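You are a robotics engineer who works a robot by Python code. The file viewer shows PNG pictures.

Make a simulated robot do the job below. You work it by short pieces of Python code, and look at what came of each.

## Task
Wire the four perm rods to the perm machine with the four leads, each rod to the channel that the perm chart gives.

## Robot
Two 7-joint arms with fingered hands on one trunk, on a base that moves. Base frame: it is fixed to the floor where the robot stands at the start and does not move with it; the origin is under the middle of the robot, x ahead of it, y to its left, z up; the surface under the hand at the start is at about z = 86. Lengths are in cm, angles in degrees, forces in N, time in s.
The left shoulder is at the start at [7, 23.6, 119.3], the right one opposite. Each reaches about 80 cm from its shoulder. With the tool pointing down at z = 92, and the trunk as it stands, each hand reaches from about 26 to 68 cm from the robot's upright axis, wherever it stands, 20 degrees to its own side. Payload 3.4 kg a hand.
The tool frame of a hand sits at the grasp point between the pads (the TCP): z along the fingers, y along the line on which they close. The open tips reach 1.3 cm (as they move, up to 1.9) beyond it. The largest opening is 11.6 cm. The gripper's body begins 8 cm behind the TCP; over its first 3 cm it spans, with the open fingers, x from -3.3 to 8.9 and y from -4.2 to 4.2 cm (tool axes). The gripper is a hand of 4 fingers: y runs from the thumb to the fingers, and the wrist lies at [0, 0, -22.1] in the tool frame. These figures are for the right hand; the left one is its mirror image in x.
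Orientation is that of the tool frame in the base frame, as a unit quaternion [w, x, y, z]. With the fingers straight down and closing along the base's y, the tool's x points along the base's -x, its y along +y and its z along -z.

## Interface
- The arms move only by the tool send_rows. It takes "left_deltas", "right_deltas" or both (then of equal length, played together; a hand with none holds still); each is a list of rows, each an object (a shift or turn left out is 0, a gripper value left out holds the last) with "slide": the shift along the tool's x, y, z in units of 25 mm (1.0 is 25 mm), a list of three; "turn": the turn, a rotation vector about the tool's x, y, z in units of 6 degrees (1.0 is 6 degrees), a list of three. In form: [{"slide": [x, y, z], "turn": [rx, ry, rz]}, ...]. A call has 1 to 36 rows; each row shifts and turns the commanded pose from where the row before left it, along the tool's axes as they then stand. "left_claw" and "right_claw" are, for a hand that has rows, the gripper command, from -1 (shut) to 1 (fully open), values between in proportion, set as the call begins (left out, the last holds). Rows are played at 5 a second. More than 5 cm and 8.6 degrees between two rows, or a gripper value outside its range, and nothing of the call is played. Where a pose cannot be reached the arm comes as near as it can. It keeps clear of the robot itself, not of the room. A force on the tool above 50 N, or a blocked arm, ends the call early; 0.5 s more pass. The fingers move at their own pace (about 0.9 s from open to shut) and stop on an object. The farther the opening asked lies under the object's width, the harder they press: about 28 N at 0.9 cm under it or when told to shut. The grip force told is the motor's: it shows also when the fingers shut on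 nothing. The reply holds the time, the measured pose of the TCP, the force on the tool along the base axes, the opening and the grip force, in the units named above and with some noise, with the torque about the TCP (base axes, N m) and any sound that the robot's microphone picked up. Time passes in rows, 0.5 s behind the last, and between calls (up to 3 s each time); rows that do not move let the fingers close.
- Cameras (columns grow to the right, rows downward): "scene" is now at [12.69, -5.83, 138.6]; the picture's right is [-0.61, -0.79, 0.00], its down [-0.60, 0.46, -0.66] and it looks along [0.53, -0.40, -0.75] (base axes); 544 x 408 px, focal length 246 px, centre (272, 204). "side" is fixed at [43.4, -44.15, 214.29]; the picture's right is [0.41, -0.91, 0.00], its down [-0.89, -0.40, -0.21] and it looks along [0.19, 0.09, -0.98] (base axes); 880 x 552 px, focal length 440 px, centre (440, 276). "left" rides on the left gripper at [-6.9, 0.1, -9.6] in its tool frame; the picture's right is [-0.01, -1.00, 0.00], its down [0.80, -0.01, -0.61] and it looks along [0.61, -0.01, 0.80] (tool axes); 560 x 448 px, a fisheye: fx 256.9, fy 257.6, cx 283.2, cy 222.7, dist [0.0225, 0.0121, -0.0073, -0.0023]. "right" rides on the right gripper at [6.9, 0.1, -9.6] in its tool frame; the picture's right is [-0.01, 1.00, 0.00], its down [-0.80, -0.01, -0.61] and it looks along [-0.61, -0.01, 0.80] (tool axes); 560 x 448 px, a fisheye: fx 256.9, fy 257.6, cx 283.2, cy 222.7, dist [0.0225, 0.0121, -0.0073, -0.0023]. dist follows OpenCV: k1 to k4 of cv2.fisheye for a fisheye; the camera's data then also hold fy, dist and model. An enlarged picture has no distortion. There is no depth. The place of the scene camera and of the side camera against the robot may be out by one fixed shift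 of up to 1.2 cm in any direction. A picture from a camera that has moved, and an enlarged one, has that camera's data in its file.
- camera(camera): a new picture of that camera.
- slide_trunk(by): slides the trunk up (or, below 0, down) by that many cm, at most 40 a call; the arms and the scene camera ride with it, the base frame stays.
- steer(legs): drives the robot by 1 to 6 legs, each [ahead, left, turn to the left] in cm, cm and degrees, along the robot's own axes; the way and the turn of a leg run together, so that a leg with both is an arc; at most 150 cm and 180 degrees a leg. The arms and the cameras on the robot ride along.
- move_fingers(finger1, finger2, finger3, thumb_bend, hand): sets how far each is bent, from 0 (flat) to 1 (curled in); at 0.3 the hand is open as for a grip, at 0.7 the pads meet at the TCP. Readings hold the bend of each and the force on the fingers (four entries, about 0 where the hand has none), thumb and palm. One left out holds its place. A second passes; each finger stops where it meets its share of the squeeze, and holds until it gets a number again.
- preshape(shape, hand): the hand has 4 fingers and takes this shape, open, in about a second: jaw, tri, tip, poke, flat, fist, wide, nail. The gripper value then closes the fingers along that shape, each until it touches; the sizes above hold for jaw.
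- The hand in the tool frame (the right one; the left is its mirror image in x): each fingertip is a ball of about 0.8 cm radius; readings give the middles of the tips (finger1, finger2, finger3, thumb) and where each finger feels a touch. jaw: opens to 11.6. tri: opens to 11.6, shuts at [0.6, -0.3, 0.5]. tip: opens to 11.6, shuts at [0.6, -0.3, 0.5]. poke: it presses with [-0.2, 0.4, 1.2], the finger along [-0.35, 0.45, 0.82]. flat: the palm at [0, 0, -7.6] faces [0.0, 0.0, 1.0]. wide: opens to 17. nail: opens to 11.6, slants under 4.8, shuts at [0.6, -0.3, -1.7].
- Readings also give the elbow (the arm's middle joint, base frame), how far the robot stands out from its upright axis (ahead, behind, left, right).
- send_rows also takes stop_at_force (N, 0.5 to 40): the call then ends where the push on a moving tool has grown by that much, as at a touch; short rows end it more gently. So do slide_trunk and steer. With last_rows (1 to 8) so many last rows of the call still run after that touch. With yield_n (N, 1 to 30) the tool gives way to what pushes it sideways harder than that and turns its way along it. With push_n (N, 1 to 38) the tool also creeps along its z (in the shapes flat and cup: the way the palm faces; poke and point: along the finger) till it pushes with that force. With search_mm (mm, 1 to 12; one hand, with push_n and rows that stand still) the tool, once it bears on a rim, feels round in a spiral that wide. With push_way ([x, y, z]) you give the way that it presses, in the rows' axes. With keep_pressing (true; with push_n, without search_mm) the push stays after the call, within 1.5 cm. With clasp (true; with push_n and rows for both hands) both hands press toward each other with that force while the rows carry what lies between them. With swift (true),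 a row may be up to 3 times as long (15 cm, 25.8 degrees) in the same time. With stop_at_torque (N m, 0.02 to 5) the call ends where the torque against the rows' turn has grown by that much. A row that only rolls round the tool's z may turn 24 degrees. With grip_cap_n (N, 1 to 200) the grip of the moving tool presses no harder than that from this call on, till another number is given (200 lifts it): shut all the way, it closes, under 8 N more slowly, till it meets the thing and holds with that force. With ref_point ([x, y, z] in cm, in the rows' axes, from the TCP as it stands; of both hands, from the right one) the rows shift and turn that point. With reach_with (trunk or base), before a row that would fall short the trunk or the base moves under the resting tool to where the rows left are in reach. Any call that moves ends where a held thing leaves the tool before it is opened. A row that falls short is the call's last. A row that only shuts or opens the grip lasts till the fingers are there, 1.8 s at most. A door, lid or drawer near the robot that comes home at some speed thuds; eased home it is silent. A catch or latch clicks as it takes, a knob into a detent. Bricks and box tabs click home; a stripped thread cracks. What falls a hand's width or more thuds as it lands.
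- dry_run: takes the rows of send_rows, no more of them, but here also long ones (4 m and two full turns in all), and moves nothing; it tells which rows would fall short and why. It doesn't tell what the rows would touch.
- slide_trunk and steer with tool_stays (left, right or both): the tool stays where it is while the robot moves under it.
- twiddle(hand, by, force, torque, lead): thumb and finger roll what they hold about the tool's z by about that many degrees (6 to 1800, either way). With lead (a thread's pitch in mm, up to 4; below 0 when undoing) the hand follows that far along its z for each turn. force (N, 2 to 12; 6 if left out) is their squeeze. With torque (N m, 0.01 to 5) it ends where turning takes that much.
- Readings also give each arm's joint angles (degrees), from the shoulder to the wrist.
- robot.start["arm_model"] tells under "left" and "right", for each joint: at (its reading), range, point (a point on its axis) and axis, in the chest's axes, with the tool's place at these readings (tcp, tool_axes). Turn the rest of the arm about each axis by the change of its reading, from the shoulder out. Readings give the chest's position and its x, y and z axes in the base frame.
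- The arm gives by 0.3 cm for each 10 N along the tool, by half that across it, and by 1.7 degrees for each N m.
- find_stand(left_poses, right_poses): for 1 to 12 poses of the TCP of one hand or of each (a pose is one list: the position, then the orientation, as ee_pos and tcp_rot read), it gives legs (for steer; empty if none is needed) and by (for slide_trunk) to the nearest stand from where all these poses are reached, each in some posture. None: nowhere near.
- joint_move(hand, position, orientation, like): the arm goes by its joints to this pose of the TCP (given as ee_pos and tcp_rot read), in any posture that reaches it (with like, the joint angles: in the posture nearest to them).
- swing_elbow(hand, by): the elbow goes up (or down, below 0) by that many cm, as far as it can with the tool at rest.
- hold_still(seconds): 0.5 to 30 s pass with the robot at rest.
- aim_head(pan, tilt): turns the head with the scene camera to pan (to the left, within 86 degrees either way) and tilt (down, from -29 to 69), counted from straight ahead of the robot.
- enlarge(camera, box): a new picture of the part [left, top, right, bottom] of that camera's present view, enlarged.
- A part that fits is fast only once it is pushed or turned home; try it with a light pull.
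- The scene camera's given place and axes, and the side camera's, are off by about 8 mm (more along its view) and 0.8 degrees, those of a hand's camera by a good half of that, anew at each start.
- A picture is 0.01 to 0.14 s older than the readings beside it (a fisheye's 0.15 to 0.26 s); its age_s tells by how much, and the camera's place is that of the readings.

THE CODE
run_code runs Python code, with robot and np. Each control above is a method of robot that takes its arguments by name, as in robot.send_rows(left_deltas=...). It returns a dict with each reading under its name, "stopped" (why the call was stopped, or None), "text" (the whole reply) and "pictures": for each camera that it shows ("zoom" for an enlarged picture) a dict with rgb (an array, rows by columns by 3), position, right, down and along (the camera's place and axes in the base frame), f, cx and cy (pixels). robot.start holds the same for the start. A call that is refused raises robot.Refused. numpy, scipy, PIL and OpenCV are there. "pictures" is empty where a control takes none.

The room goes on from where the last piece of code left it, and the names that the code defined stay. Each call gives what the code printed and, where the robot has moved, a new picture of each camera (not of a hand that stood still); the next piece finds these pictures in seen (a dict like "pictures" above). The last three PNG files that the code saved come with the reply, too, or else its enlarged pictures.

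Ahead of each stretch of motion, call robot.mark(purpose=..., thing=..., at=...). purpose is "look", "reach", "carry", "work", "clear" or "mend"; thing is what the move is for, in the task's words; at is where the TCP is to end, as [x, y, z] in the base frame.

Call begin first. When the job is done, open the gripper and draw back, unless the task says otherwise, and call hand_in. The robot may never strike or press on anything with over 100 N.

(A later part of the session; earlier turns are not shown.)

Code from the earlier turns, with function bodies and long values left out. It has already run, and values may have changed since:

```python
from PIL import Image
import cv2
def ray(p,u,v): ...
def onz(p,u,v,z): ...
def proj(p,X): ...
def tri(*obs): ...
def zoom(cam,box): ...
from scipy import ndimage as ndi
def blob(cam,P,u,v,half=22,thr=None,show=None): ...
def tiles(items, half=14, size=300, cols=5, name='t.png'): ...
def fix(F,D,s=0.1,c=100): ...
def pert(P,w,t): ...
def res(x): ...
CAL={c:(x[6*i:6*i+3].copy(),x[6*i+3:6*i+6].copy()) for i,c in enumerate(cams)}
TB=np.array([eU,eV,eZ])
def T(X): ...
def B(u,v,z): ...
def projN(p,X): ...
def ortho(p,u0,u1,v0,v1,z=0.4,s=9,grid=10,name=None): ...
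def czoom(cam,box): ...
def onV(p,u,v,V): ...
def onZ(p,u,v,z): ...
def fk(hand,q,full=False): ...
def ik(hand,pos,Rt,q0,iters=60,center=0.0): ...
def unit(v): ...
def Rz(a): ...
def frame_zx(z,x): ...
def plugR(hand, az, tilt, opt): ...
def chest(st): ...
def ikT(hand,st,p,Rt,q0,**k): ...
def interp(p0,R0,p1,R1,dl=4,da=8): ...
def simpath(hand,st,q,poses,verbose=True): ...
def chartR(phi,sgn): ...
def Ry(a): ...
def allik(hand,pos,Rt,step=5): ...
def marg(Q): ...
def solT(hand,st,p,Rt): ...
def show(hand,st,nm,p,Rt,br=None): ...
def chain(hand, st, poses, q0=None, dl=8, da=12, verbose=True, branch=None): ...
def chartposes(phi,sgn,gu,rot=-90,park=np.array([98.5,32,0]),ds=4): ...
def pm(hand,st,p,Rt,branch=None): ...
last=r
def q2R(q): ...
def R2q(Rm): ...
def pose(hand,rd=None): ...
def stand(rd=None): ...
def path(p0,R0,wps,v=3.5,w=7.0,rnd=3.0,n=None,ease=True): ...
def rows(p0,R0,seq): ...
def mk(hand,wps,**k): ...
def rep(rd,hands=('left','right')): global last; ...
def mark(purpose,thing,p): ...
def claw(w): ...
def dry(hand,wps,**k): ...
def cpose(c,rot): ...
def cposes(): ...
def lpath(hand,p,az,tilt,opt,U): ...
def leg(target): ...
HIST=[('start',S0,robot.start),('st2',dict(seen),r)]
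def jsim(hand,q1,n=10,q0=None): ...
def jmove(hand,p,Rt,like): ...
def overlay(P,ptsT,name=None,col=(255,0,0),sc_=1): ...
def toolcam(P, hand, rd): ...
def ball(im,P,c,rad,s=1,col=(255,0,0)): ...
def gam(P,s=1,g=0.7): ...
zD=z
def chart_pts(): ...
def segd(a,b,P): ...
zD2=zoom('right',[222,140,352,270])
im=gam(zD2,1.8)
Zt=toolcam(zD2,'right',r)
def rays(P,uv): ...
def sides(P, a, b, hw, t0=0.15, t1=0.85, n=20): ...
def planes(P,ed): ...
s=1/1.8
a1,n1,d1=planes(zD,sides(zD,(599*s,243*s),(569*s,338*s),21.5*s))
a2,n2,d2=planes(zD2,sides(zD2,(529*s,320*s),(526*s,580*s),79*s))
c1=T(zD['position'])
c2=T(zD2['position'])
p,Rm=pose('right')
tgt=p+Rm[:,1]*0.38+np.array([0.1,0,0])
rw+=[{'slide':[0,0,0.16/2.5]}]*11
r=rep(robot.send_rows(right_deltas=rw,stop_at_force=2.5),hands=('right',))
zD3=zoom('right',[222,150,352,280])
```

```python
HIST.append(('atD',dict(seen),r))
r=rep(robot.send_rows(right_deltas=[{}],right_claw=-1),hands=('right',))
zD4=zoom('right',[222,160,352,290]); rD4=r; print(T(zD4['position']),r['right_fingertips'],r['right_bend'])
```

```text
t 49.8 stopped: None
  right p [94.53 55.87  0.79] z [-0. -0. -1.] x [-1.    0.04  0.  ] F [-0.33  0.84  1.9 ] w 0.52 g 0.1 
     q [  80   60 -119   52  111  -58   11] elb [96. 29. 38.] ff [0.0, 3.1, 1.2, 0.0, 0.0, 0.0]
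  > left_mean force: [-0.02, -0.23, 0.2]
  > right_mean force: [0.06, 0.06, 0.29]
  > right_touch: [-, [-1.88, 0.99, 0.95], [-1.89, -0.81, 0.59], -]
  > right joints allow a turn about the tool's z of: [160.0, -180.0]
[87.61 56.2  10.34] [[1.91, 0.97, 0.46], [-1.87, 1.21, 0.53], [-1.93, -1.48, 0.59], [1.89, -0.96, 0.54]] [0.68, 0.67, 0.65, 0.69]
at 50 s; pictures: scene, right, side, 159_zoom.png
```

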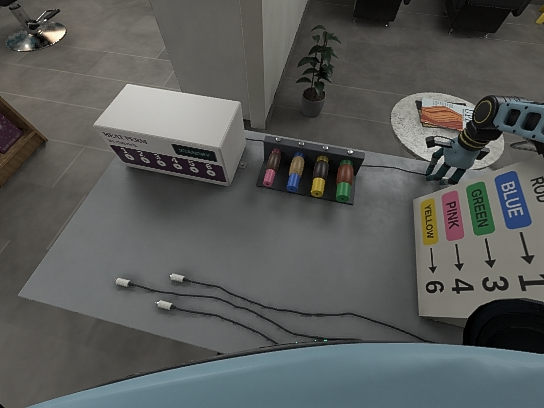

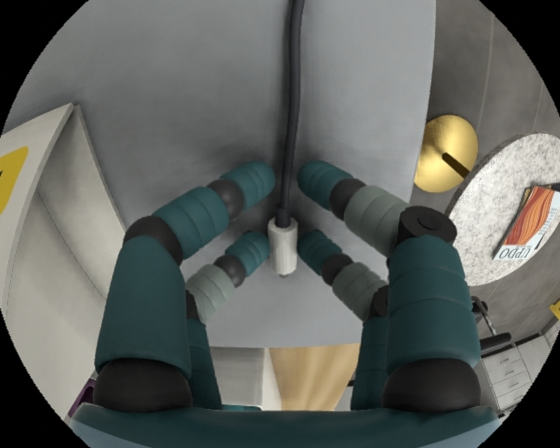

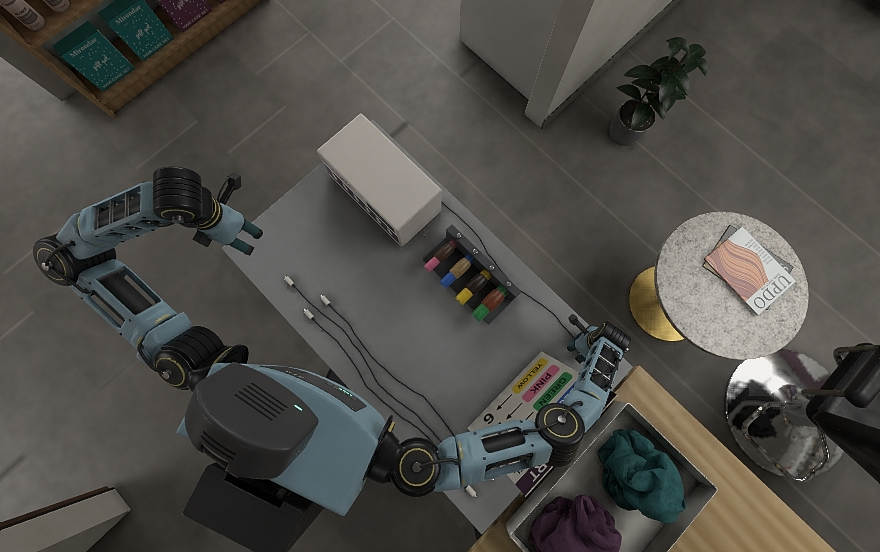

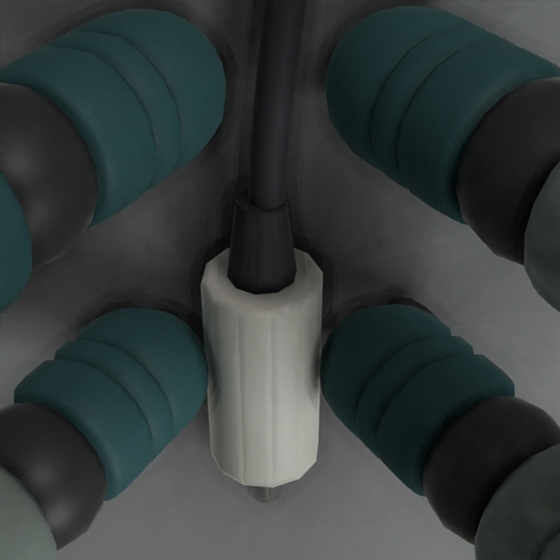

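```python
r=rep(robot.hold_still(seconds=0.5),hands=('right',))
zD4=zoom('right',[222,160,352,290]); rD4=r; print(T(zD4['position']),r['right_fingertips'],r['right_bend'])
```

```text
t 50.8 stopped: None
  right p [94.59 55.74  0.93] z [-0. -0. -1.] x [-1.    0.04  0.  ] F [0.43 0.27 4.4 ] w 0.01 g 23.1 
     q [  81   60 -119   52  111  -58   11] elb [96. 29. 38.] ff [0.0, 24.4, 24.2, 0.1, 0.0, 0.1]
  > left_mean force: [0.28, 0.28, -0.25]
  > right_mean force: [-0.43, 0.41, 4.22]
  > right_touch: [-, [-1.8, 0.49, 0.64], [-1.9, -0.82, 0.55], -]
[87.56 56.2  10.4 ] [[1.96, 0.7, 0.59], [-1.87, 0.84, 0.39], [-1.9, -1.26, 0.38], [1.88, -0.48, 0.55]] [0.7, 0.7, 0.67, 0.7]
at 51 s; pictures: scene, right, side, 162_zoom.png
```

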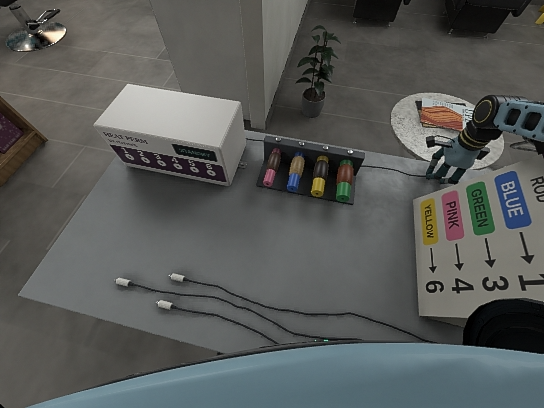

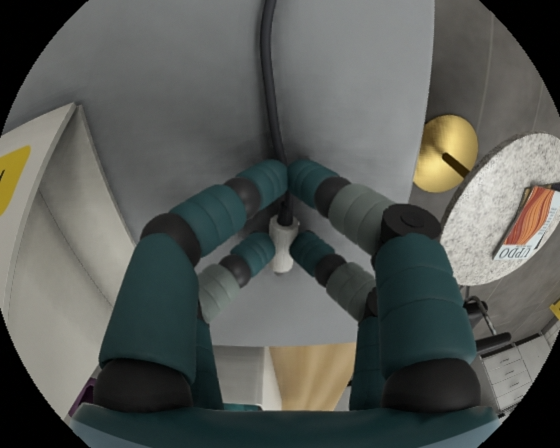

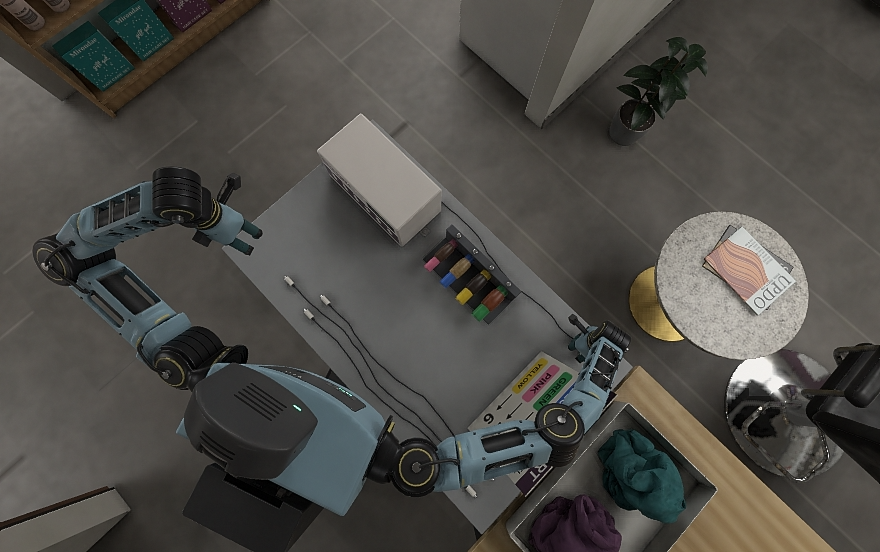

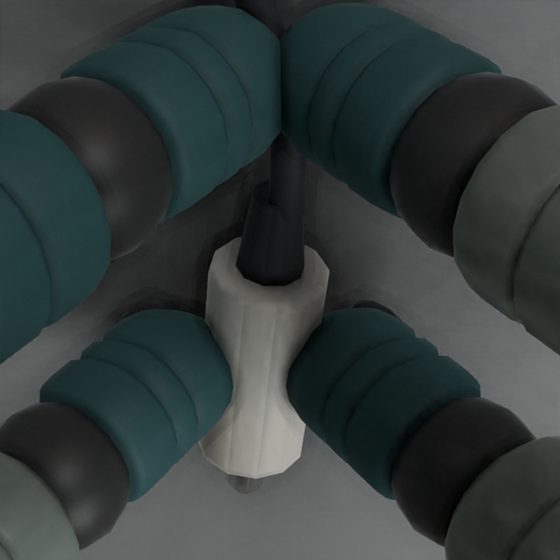

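```python
mark('carry','fourth lead',(68.2,35,5.5))
p,Rm=pose('right')
r=rep(robot.send_rows(right_deltas=mk('right',[(p+[-0.5,0,7],Rm)],v=1.5)),hands=('right',))
zD5=zoom('right',[222,160,352,290]); rD5=r; print(T(zD5['position']),r['right_fingertips'],r['right_bend'])
z=zoom('scene',[410,130,490,190])
```

```text
t 52.9 stopped: None
  right p [93.97 55.83  7.77] z [-0. -0. -1.] x [-1.    0.04  0.  ] F [-0.16  0.69  0.  ] w 0.01 g 15.3 
     q [  92   67 -118   63  103  -67   17] elb [98. 27. 41.] ff [0.1, 0.0, 0.0, 0.0, 0.0, 0.1]
  > right joints allow a turn about the tool's z of: [160.0, -190.0]
[86.89 56.16 17.3 ] [[1.88, 0.82, 0.65], [-1.87, 0.2, 0.19], [-1.89, -0.68, 0.17], [1.8, -0.63, 0.53]] [0.7, 0.73, 0.71, 0.7]
at 53 s; pictures: scene, right, side, 165_zoom.png, 166_zoom.png
```

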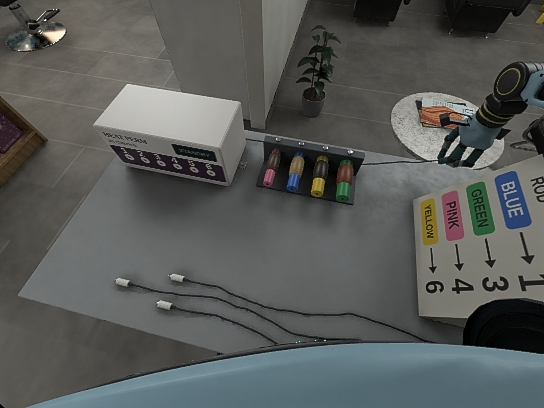

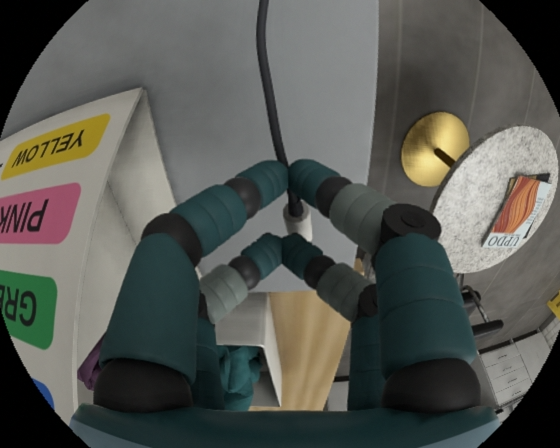

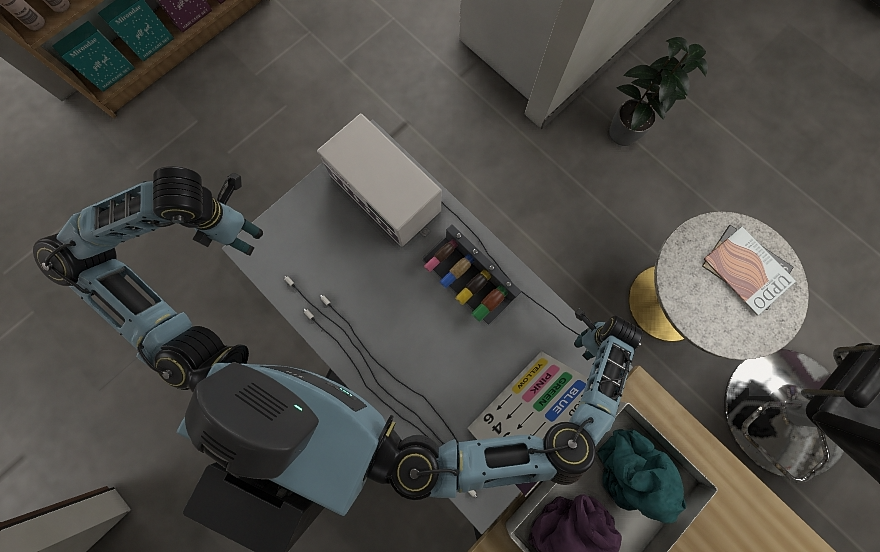

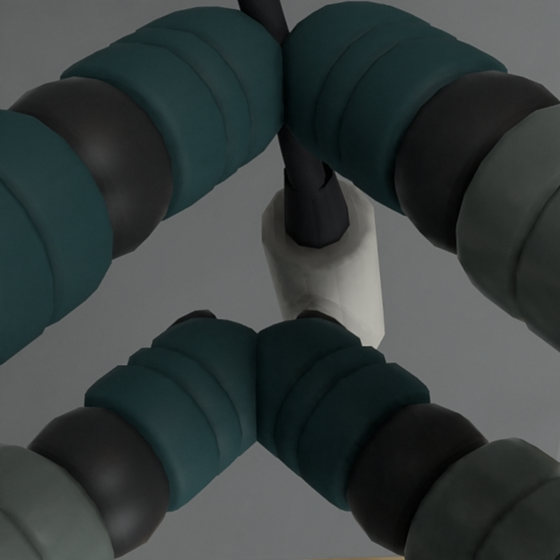

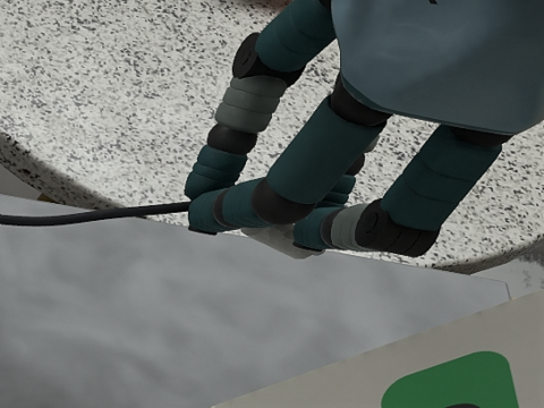

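```python
mark('mend','fourth lead',(94.4,55.6,1.5))
p,Rm=pose('right')
r=rep(robot.send_rows(right_deltas=mk('right',[(np.array([94.4,55.6,1.5]),Rm)],v=1.5)),hands=('right',))
r=rep(robot.preshape(shape='nail',hand='right'),hands=('right',))
print(r['right_fingertips'])
```

```text
t 54.8 stopped: None
  right p [94.33 55.56  1.45] z [-0. -0. -1.] x [-1.    0.04  0.  ] F [-0.52  0.23  0.7 ] w 0.01 g 12.0 
     q [  83   62 -120   55  110  -58   12] elb [96. 29. 39.] ff [0.0, 0.0, 0.0, 0.0, 0.0, 0.1]
  > right joints allow a turn about the tool's z of: [160.0, -180.0]
t 55.8 stopped: None
  right p [94.28 55.57  1.4 ] z [-0. -0. -1.] x [-1.    0.04  0.  ] F [-0.11  0.28  0.5 ] w 11.56 g 0.2 
     q [  83   62 -120   55  110  -58   12] elb [96. 29. 39.] ff [0.1, 0.1, 0.0, 0.0, 0.0, 0.1]
[[1.91, 5.88, 0.65], [-1.9, 6.1, 0.7], [-1.92, -6.2, 0.71], [2.01, -6.18, 0.61]]
at 56 s; pictures: scene, right, side
```

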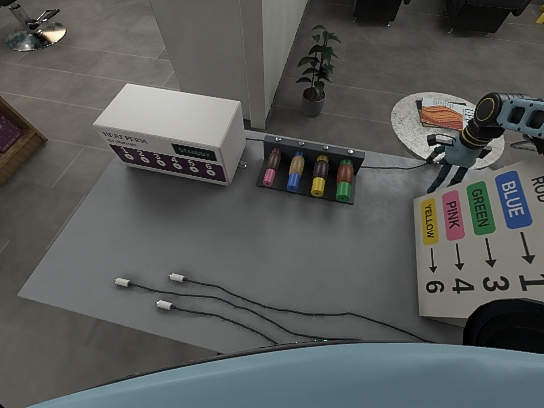

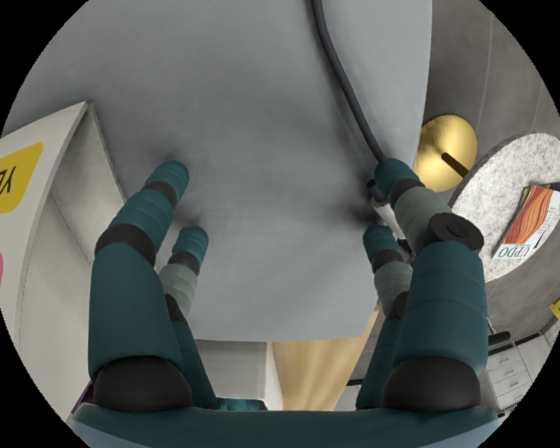

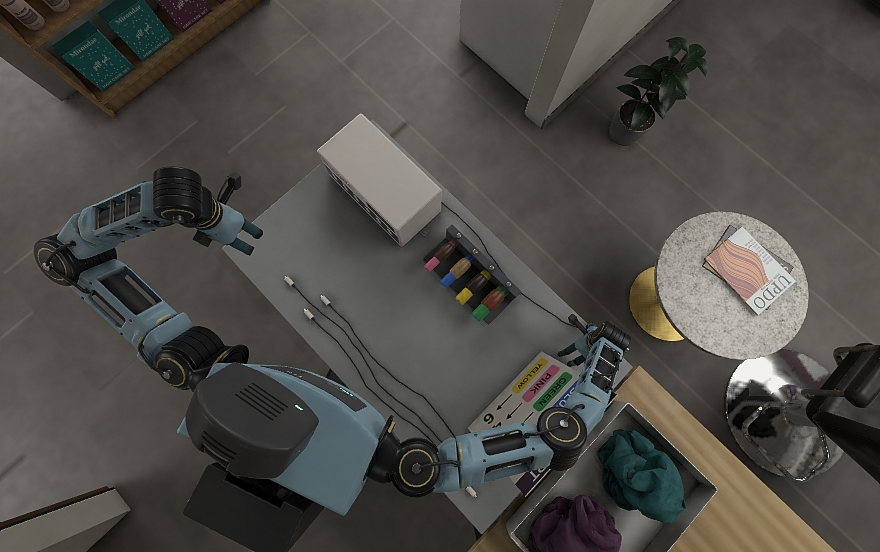

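```python
z1=zoom('right',[330,130,450,270]); z2=zoom('scene',[405,135,485,195]); z3=zoom('side',[545,295,635,375])
print(z1.get('age_s'))
```

```text
0.215
at 56 s; pictures: 171_zoom.png, 172_zoom.png, 173_zoom.png
```

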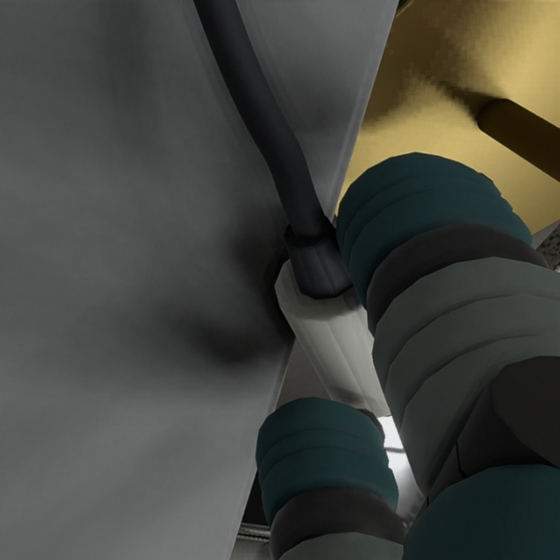

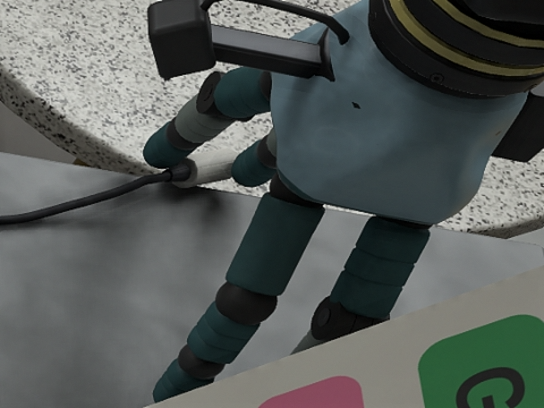

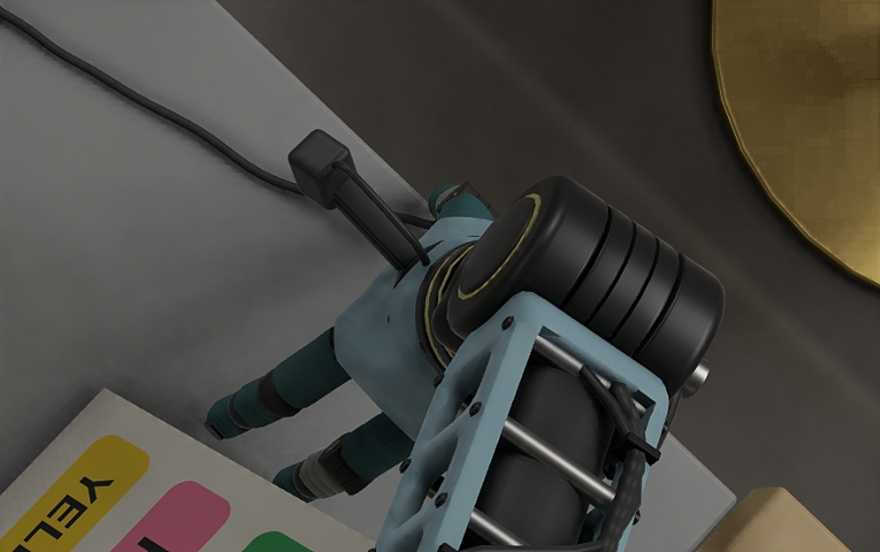

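```python
ZT0=-0.64
print('cam',T(z1['position']))
for uv in [(398,0),(345,175),(285,370),(228,558)]: print('edge',onZ(z1,*uv,ZT0))
for n,uv,h in [('cable',(217,0),0.25),('cable',(250,90),0.25),('cable',(287,160),0.3),('relief',(310,232),0.5),('rear',(324,280),0.75),('body',(362,385),0.75)]: print(n,onZ(z1,*uv,ZT0+h))
for n,(a,b) in {'relief':((310,232),(170,174)),'rear':((324,280),(186,174)),'bend':((287,160),(135,186))}.items():
    X,e=tri((z1,*a),(pert(z2,*CAL['scene']),*b)); print(n,T(X),e)
p,Rm=pose('right'); print([p+Rm@np.array(t) for t in last['right_fingertips']])
full=robot.camera(camera='right')['pictures']['right']
for uv in [(316,2),(325,40),(345,85),(365,130)]: print('cable',onZ(full,*uv,ZT0+0.25))
Image.fromarray(gam(z1,1.6,0.55)).save('o1.png')
```

```text
cam [87.42 55.88 11.01]
edge [90.61 62.58 -0.64]
edge [93.01 62.6  -0.64]
edge [96.54 62.62 -0.64]
edge [101.32  62.65  -0.64]
cable [90.44 60.18 -0.39]
cable [91.6  60.85 -0.39]
cable [92.6  61.56 -0.34]
relief [93.64 62.07 -0.14]
rear [94.3  62.34  0.11]
body [96.32 63.49  0.11]
relief [93.94 62.36 -0.66] [0.01, 0.01]
rear [95.06 63.1  -1.22] [0.07, 0.07]
bend [93.04 62.2  -1.59] [0.12, 0.12]
[array([92.6 , 61.52,  0.75]), array([96.42, 61.59,  0.69]), array([95.96, 49.3 ,  0.7 ]), array([92.03, 49.47,  0.81])]
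cable [85.26 57.28 -0.39]
cable [86.89 57.61 -0.39]
cable [88.83 58.47 -0.39]
cable [90.9  59.52 -0.39]
at 56 s; pictures: o1.png
```

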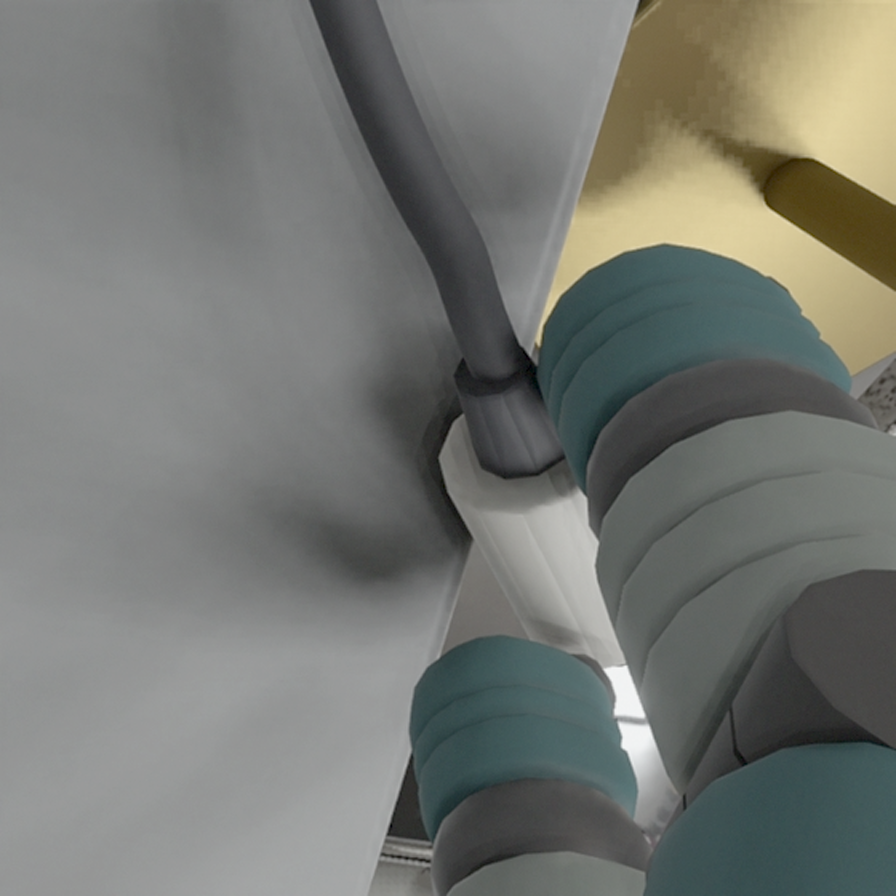

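```python
mark('mend','fourth lead',(93.9,55.9,0.7))
r=rep(robot.move_fingers(hand='right',finger2=0.66),hands=('right',))
print(r['right_fingertips'],r['right_bend'],r['right_shape'])
z1=zoom('right',[330,130,450,270]); Image.fromarray(gam(z1,1.4,0.55)).save('o1.png')
z2=zoom('scene',[405,135,485,195]); Image.fromarray(gam(z2,1.4,0.7)).save('o2.png')
```

```text
t 57.5 stopped: None
  right p [94.28 55.57  1.4 ] z [-0. -0. -1.] x [-1.    0.04  0.  ] F [-0.28 -0.11 -0.3 ] w 11.65 g 0.1 
     q [  83   62 -120   55  110  -58   12] elb [96. 29. 39.] ff [0.1, 0.0, 0.0, 0.0, 0.1, 0.0]
  > left_mean force: [-0.17, 0.03, 0.18]
  > right_mean force: [0.1, 0.08, 0.22]
[[1.9, 6.67, 0.52], [-1.88, 2.08, 0.85], [-1.93, -6.65, 0.51], [1.89, -6.6, 0.44]] [0.3, 0.6, 0.3, 0.29] fingers
at 58 s; pictures: scene, side, o1.png, o2.png
```

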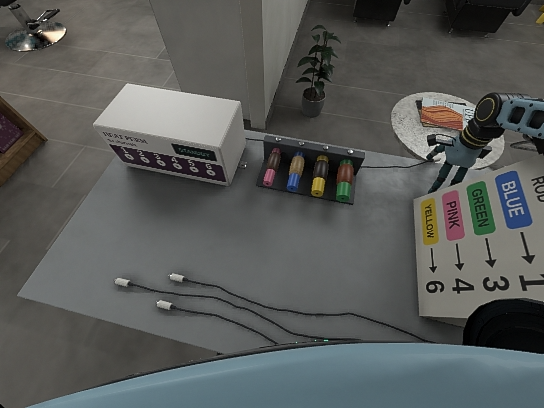

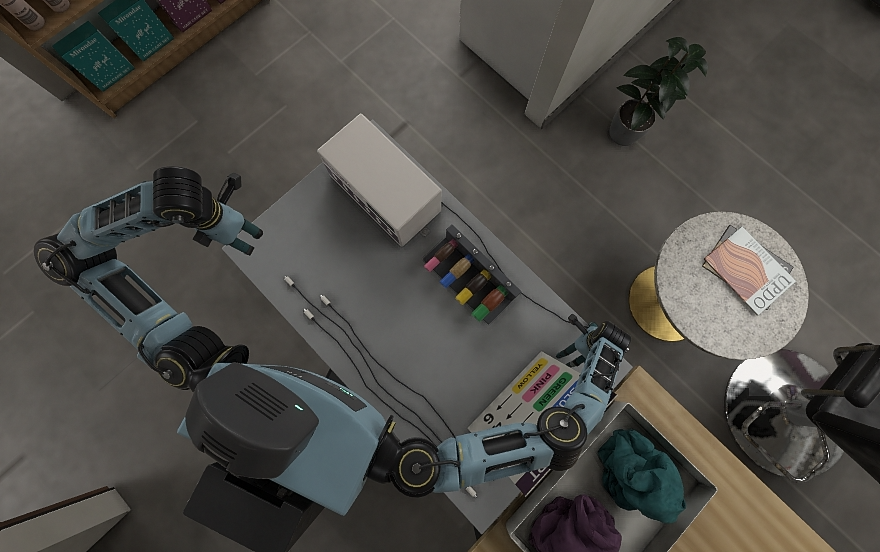

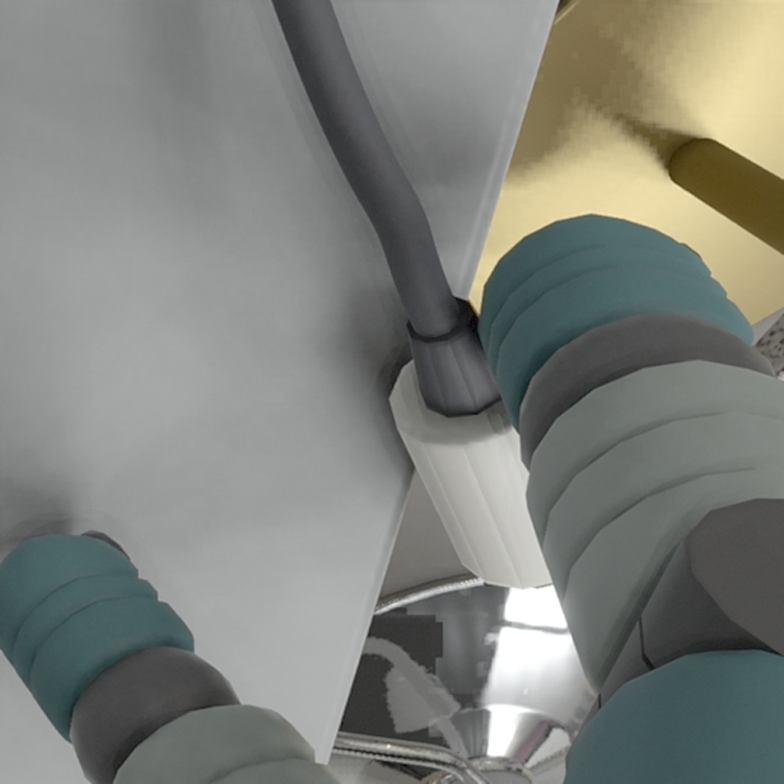

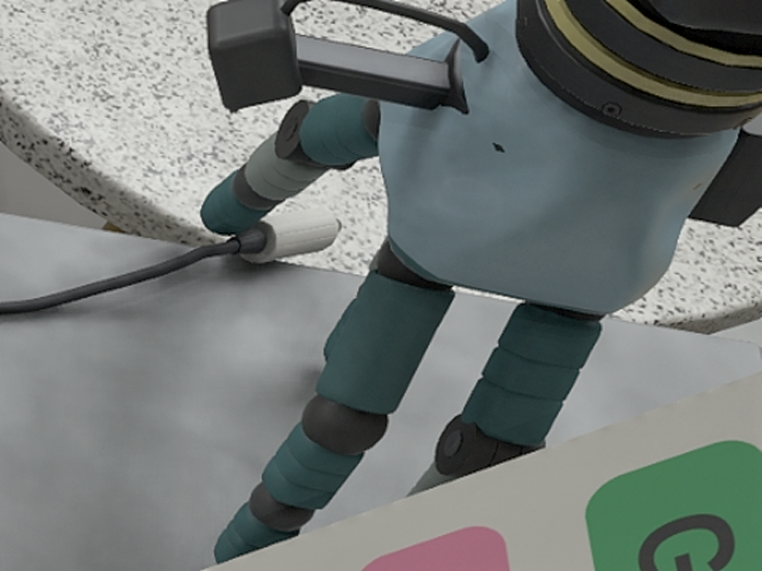

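```python
p,Rm=pose('right')
r=rep(robot.send_rows(right_deltas=mk('right',[(p+[-0.7,0.05,0],Rm),(p+[-0.7,0.05,-0.66],Rm)],v=0.3,rnd=0.1,ease=False),stop_at_force=3),hands=('right',))
r=rep(robot.move_fingers(hand='right',finger1=0.43),hands=('right',)); print(r['right_fingertips'])
```

```text
t 59.1 stopped: None
  right p [93.86 55.72  0.81] z [-0. -0. -1.] x [-1.    0.04  0.  ] F [-0.85  0.53  1.1 ] w 11.63 g 0.5 
     q [  82   60 -120   54  110  -58   13] elb [96. 29. 38.] ff [0.1, 0.9, 0.0, 0.1, 0.1, 0.0]
  > right_touch: [-, [-1.98, 1.45, 1.37], -, -]
  > right joints allow a turn about the tool's z of: [160.0, -180.0]
t 60.6 stopped: None
  right p [93.83 55.71  0.78] z [-0. -0. -1.] x [-1.    0.04  0.  ] F [-0.38  0.71  0.3 ] w 10.12 g 0.2 
     q [  82   60 -120   54  110  -58   13] elb [96. 29. 38.] ff [0.1, 0.4, 0.0, 0.1, 0.0, 0.1]
  > left_mean force: [-0.07, 0.12, 0.06]
  > right_mean force: [0.16, 0.07, 0.54]
  > right_touch: [-, [-1.91, 1.53, 1.39], -, -]
[[1.93, 4.97, 0.47], [-1.94, 1.41, 0.56], [-1.93, -6.65, 0.51], [1.89, -6.6, 0.44]]
at 61 s; pictures: scene, right, side
```

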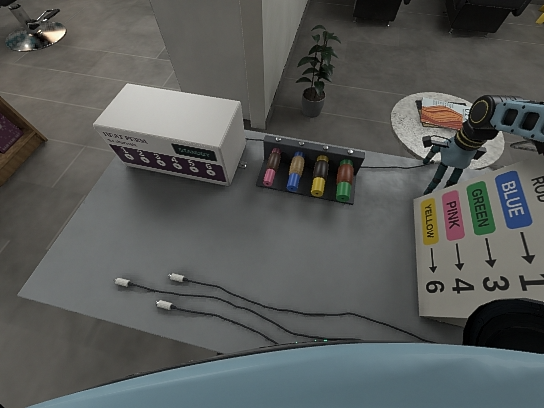

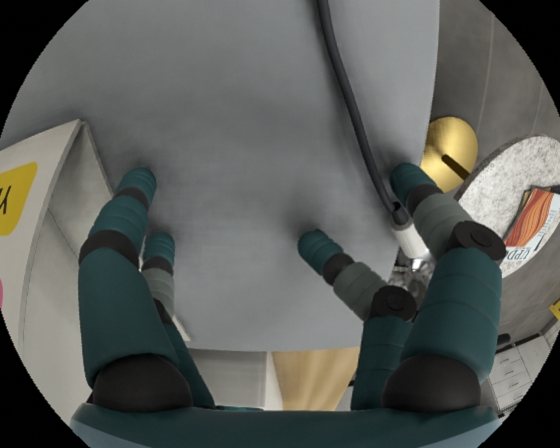

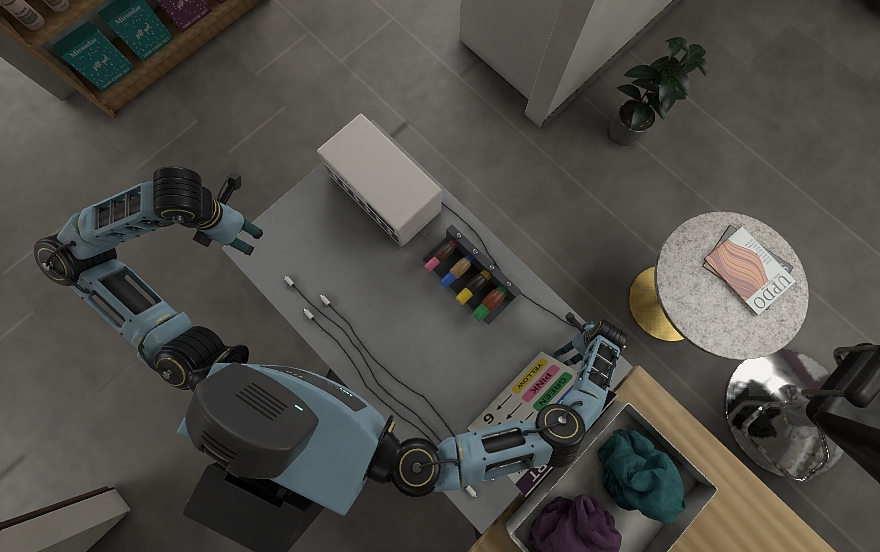

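```python
r=rep(robot.move_fingers(hand='right',finger1=0.56),hands=('right',)); print(r['right_fingertips'])
z1=zoom('right',[260,110,460,300]); Image.fromarray(gam(z1,1.2,0.6)).save('o1.png')
```

```text
t 62.5 stopped: None
  right p [93.83 55.71  0.78] z [-0. -0. -1.] x [-1.    0.04  0.  ] F [ 0.5   0.09 -0.2 ] w 7.66 g 0.0 
     q [  82   60 -120   54  110  -58   13] elb [96. 29. 38.] ff [0.0, 0.3, 0.1, 0.0, 0.0, 0.0]
  > left_mean force: [0.04, -0.2, 0.07]
  > right_mean force: [-0.04, -0.09, 0.32]
[[1.91, 2.65, 0.44], [-1.94, 1.41, 0.56], [-1.93, -6.65, 0.51], [1.89, -6.6, 0.44]]
at 63 s; pictures: scene, right, side, o1.png
```

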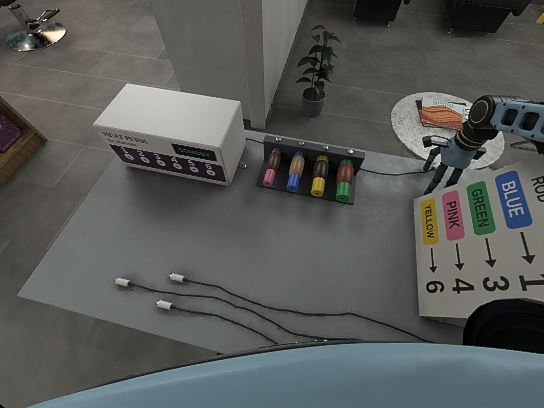

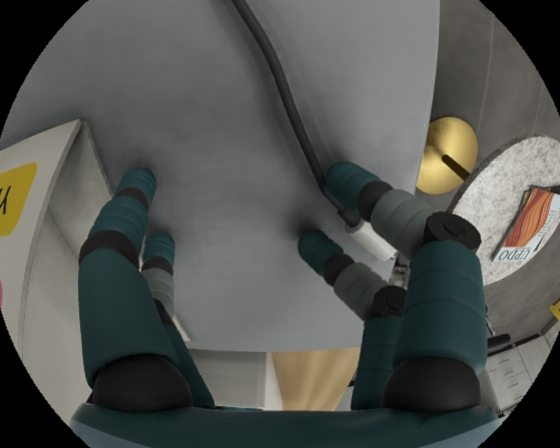

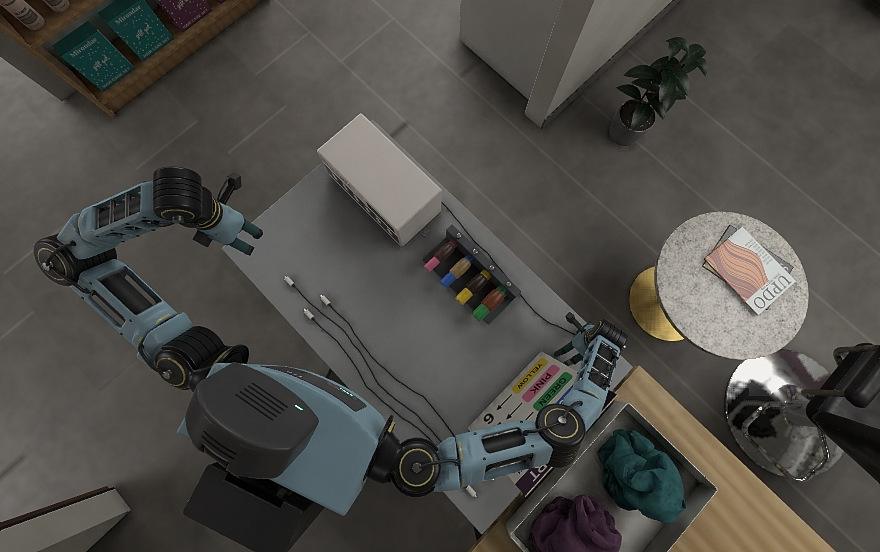

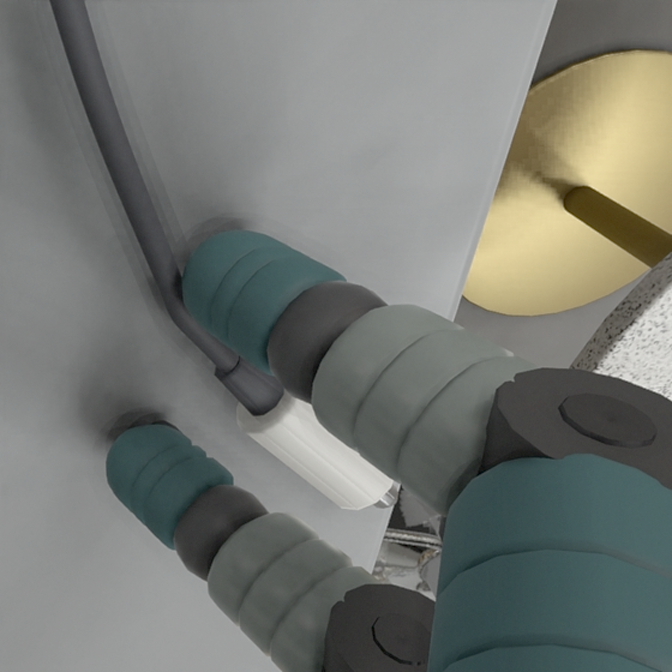

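```python
r=rep(robot.move_fingers(hand='right',finger1=0.72),hands=('right',)); print(r['right_fingertips'])
z1=zoom('right',[230,110,430,300]); Image.fromarray(gam(z1,1.2,0.6)).save('o1.png')
```

```text
t 67.0 stopped: None
  right p [93.83 55.71  0.78] z [-0. -0. -1.] x [-1.    0.04  0.  ] F [0.28 0.11 0.5 ] w 5.34 g 0.1 
     q [  82   60 -120   54  110  -58   13] elb [96. 29. 38.] ff [0.0, 0.4, 0.1, 0.0, 0.0, 0.0]
  > left_mean force: [-0.02, -0.16, -0.08]
  > right_mean force: [0.14, -0.18, 0.63]
  > right_touch: [-, [-1.98, 1.49, 1.48], -, -]
[[1.89, 0.19, 0.21], [-1.94, 1.41, 0.56], [-1.93, -6.65, 0.51], [1.89, -6.6, 0.44]]
at 67 s; pictures: scene, right, side, o1.png
```

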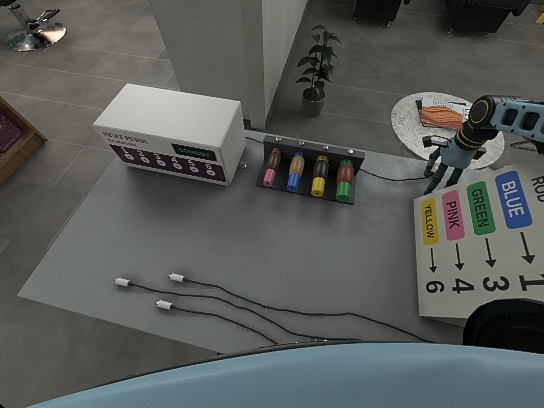

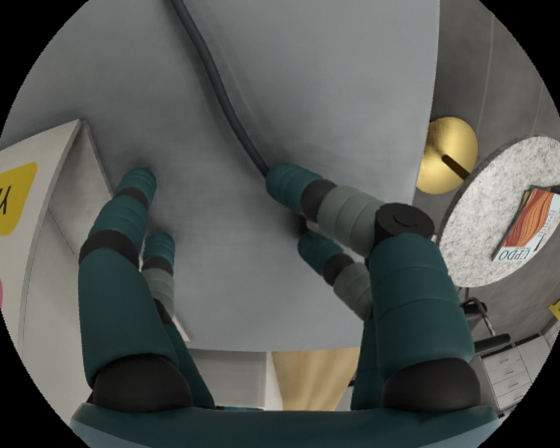

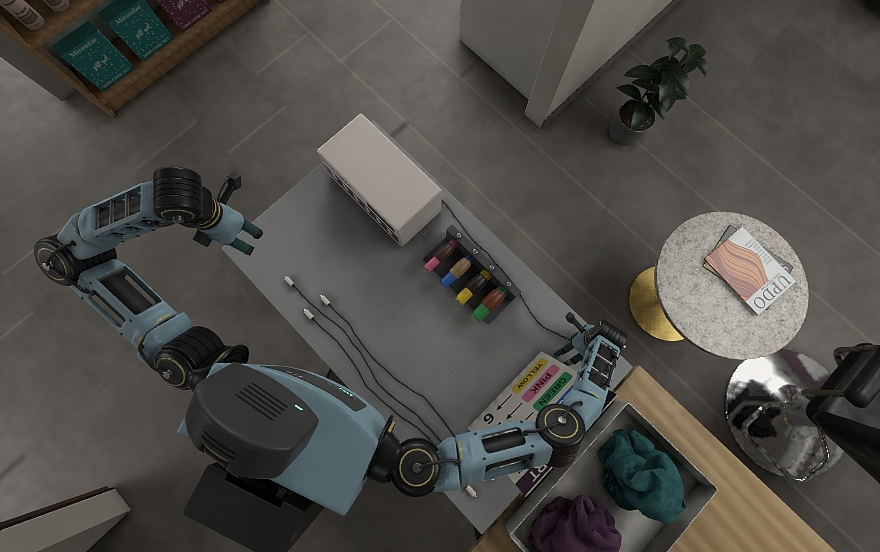

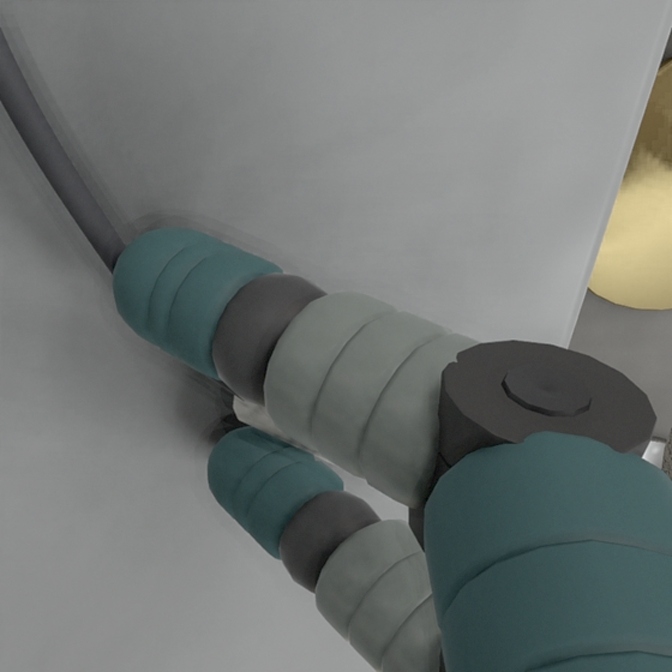

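```python
p,Rm=pose('right')
r=rep(robot.send_rows(right_deltas=mk('right',[(p+[-0.3,0.4,1.2],Rm),(p+[-0.8,0.8,4.5],Rm)],v=0.8,rnd=0.5)),hands=('right',))
z1=zoom('right',[220,100,420,290]); Image.fromarray(gam(z1,1.2,0.6)).save('o1.png')
z2=zoom('scene',[395,135,475,195]); Image.fromarray(gam(z2,1.4,0.7)).save('o2.png')
```

```text
t 69.3 stopped: None
  right p [92.9  56.55  5.25] z [-0. -0. -1.] x [-1.    0.04  0.  ] F [-0.14 -0.48  0.4 ] w 5.51 g 0.1 
     q [  88   63 -119   59  106  -64   16] elb [97. 29. 40.] ff [0.1, 0.0, 0.0, 0.0, 0.1, 0.0]
  > right joints allow a turn about the tool's z of: [160.0, -180.0]
at 69 s; pictures: scene, right, side, o1.png, o2.png
```

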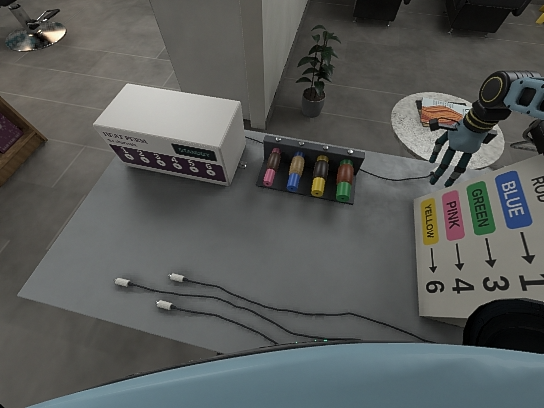

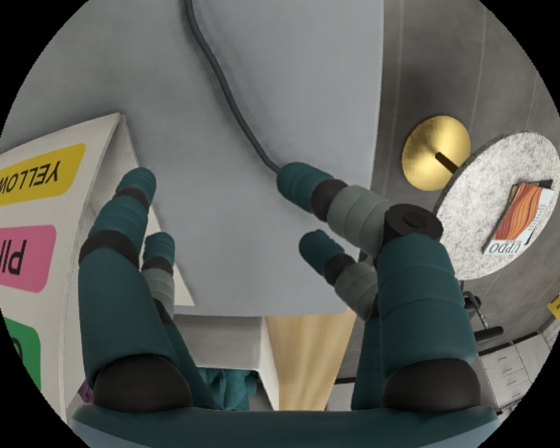

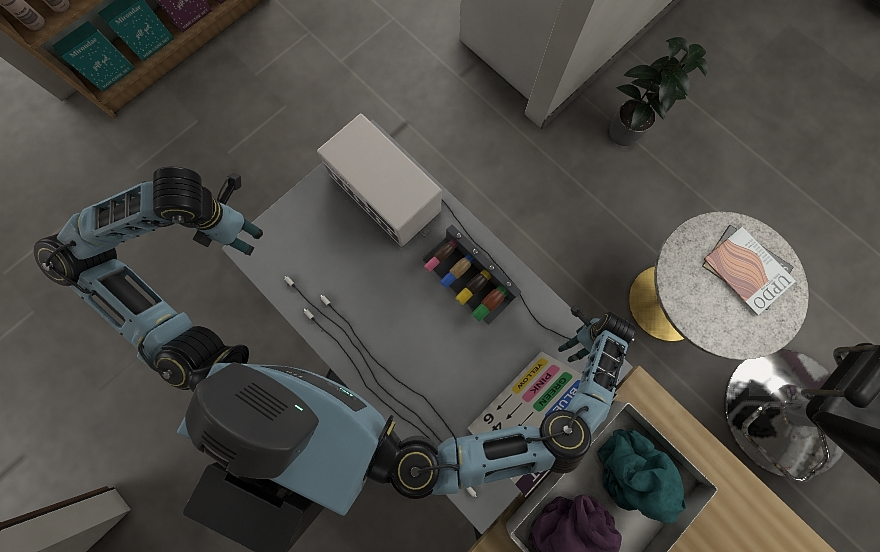

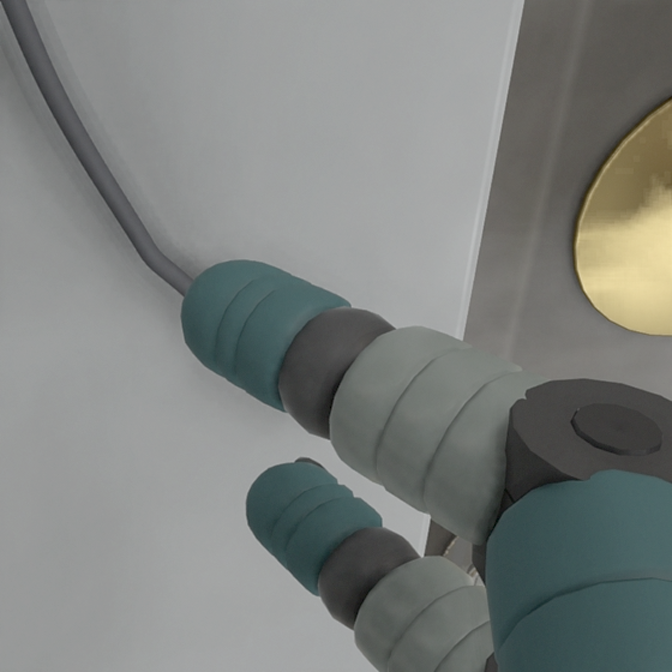

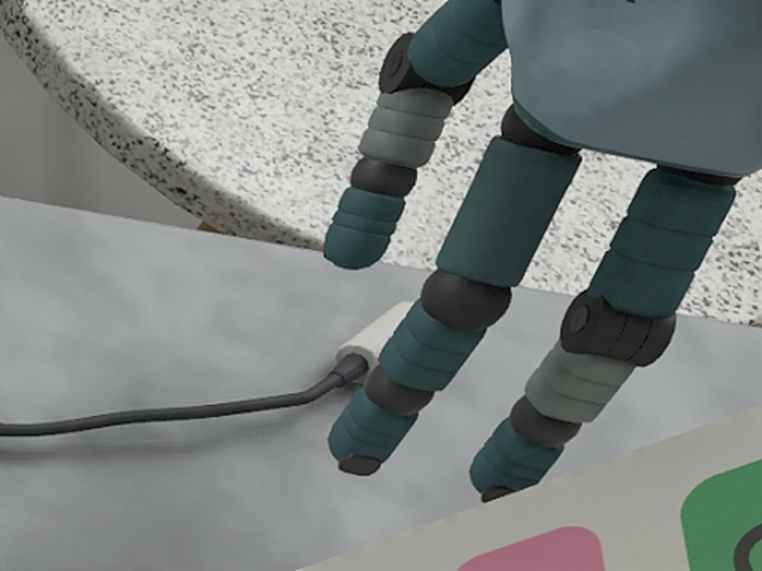

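```python
ZP=ZT0+0.72
zprev=zoom('scene',[405,135,485,195])
a=onZ(zprev,186,174,ZP); off=np.array([94.3,62.34,ZP])-a; print(a,off)
tail=onZ(z2,357/1.4,362/1.4,ZP)+off; fr=onZ(z2,405/1.4,318/1.4,ZP)+off; print(tail,fr)
for uv in [(150,258),(185,287)]: print(onZ(z1,uv[0]/1.2,uv[1]/1.2,ZT0+0.45))
azD=55; d=np.array([np.cos(np.radians(azD)),np.sin(np.radians(azD)),0])
RD=plugR('right',azD,0,1); tgt=tail+d*(1.4-1.9); tgt[2]=4.0; print(tgt)
dry('right',[(tgt,RD),(tgt-[0,0,4.5],RD)]); show('right',stand(),'low',tgt-[0,0,4.5],RD)
```

```text
[94.42 64.09  0.08] [-0.12 -1.75  0.  ]
[93.93 57.31  0.08] [95.58 59.5   0.08]
[92.45 55.54 -0.19]
[93.16 56.25 -0.19]
[93.65 56.9   4.  ]
every row is in reach
right fingertips at the last pose, as now bent (base frame): [[67.4, -76.1, 85.9], [70.4, -78.7, 85.7], [63.7, -83.2, 85.7], [61.6, -80.1, 85.7]]
low      L=56
      N+ m=38 n=52 [  72   53 -109   40  -70   61  129] elb [93 30 36]
      N- m=38 n=59 [  72   53 -109   40  110  -61  -51] elb [93 30 36]
at 69 s; pictures: scene, side, 192_zoom.png
```

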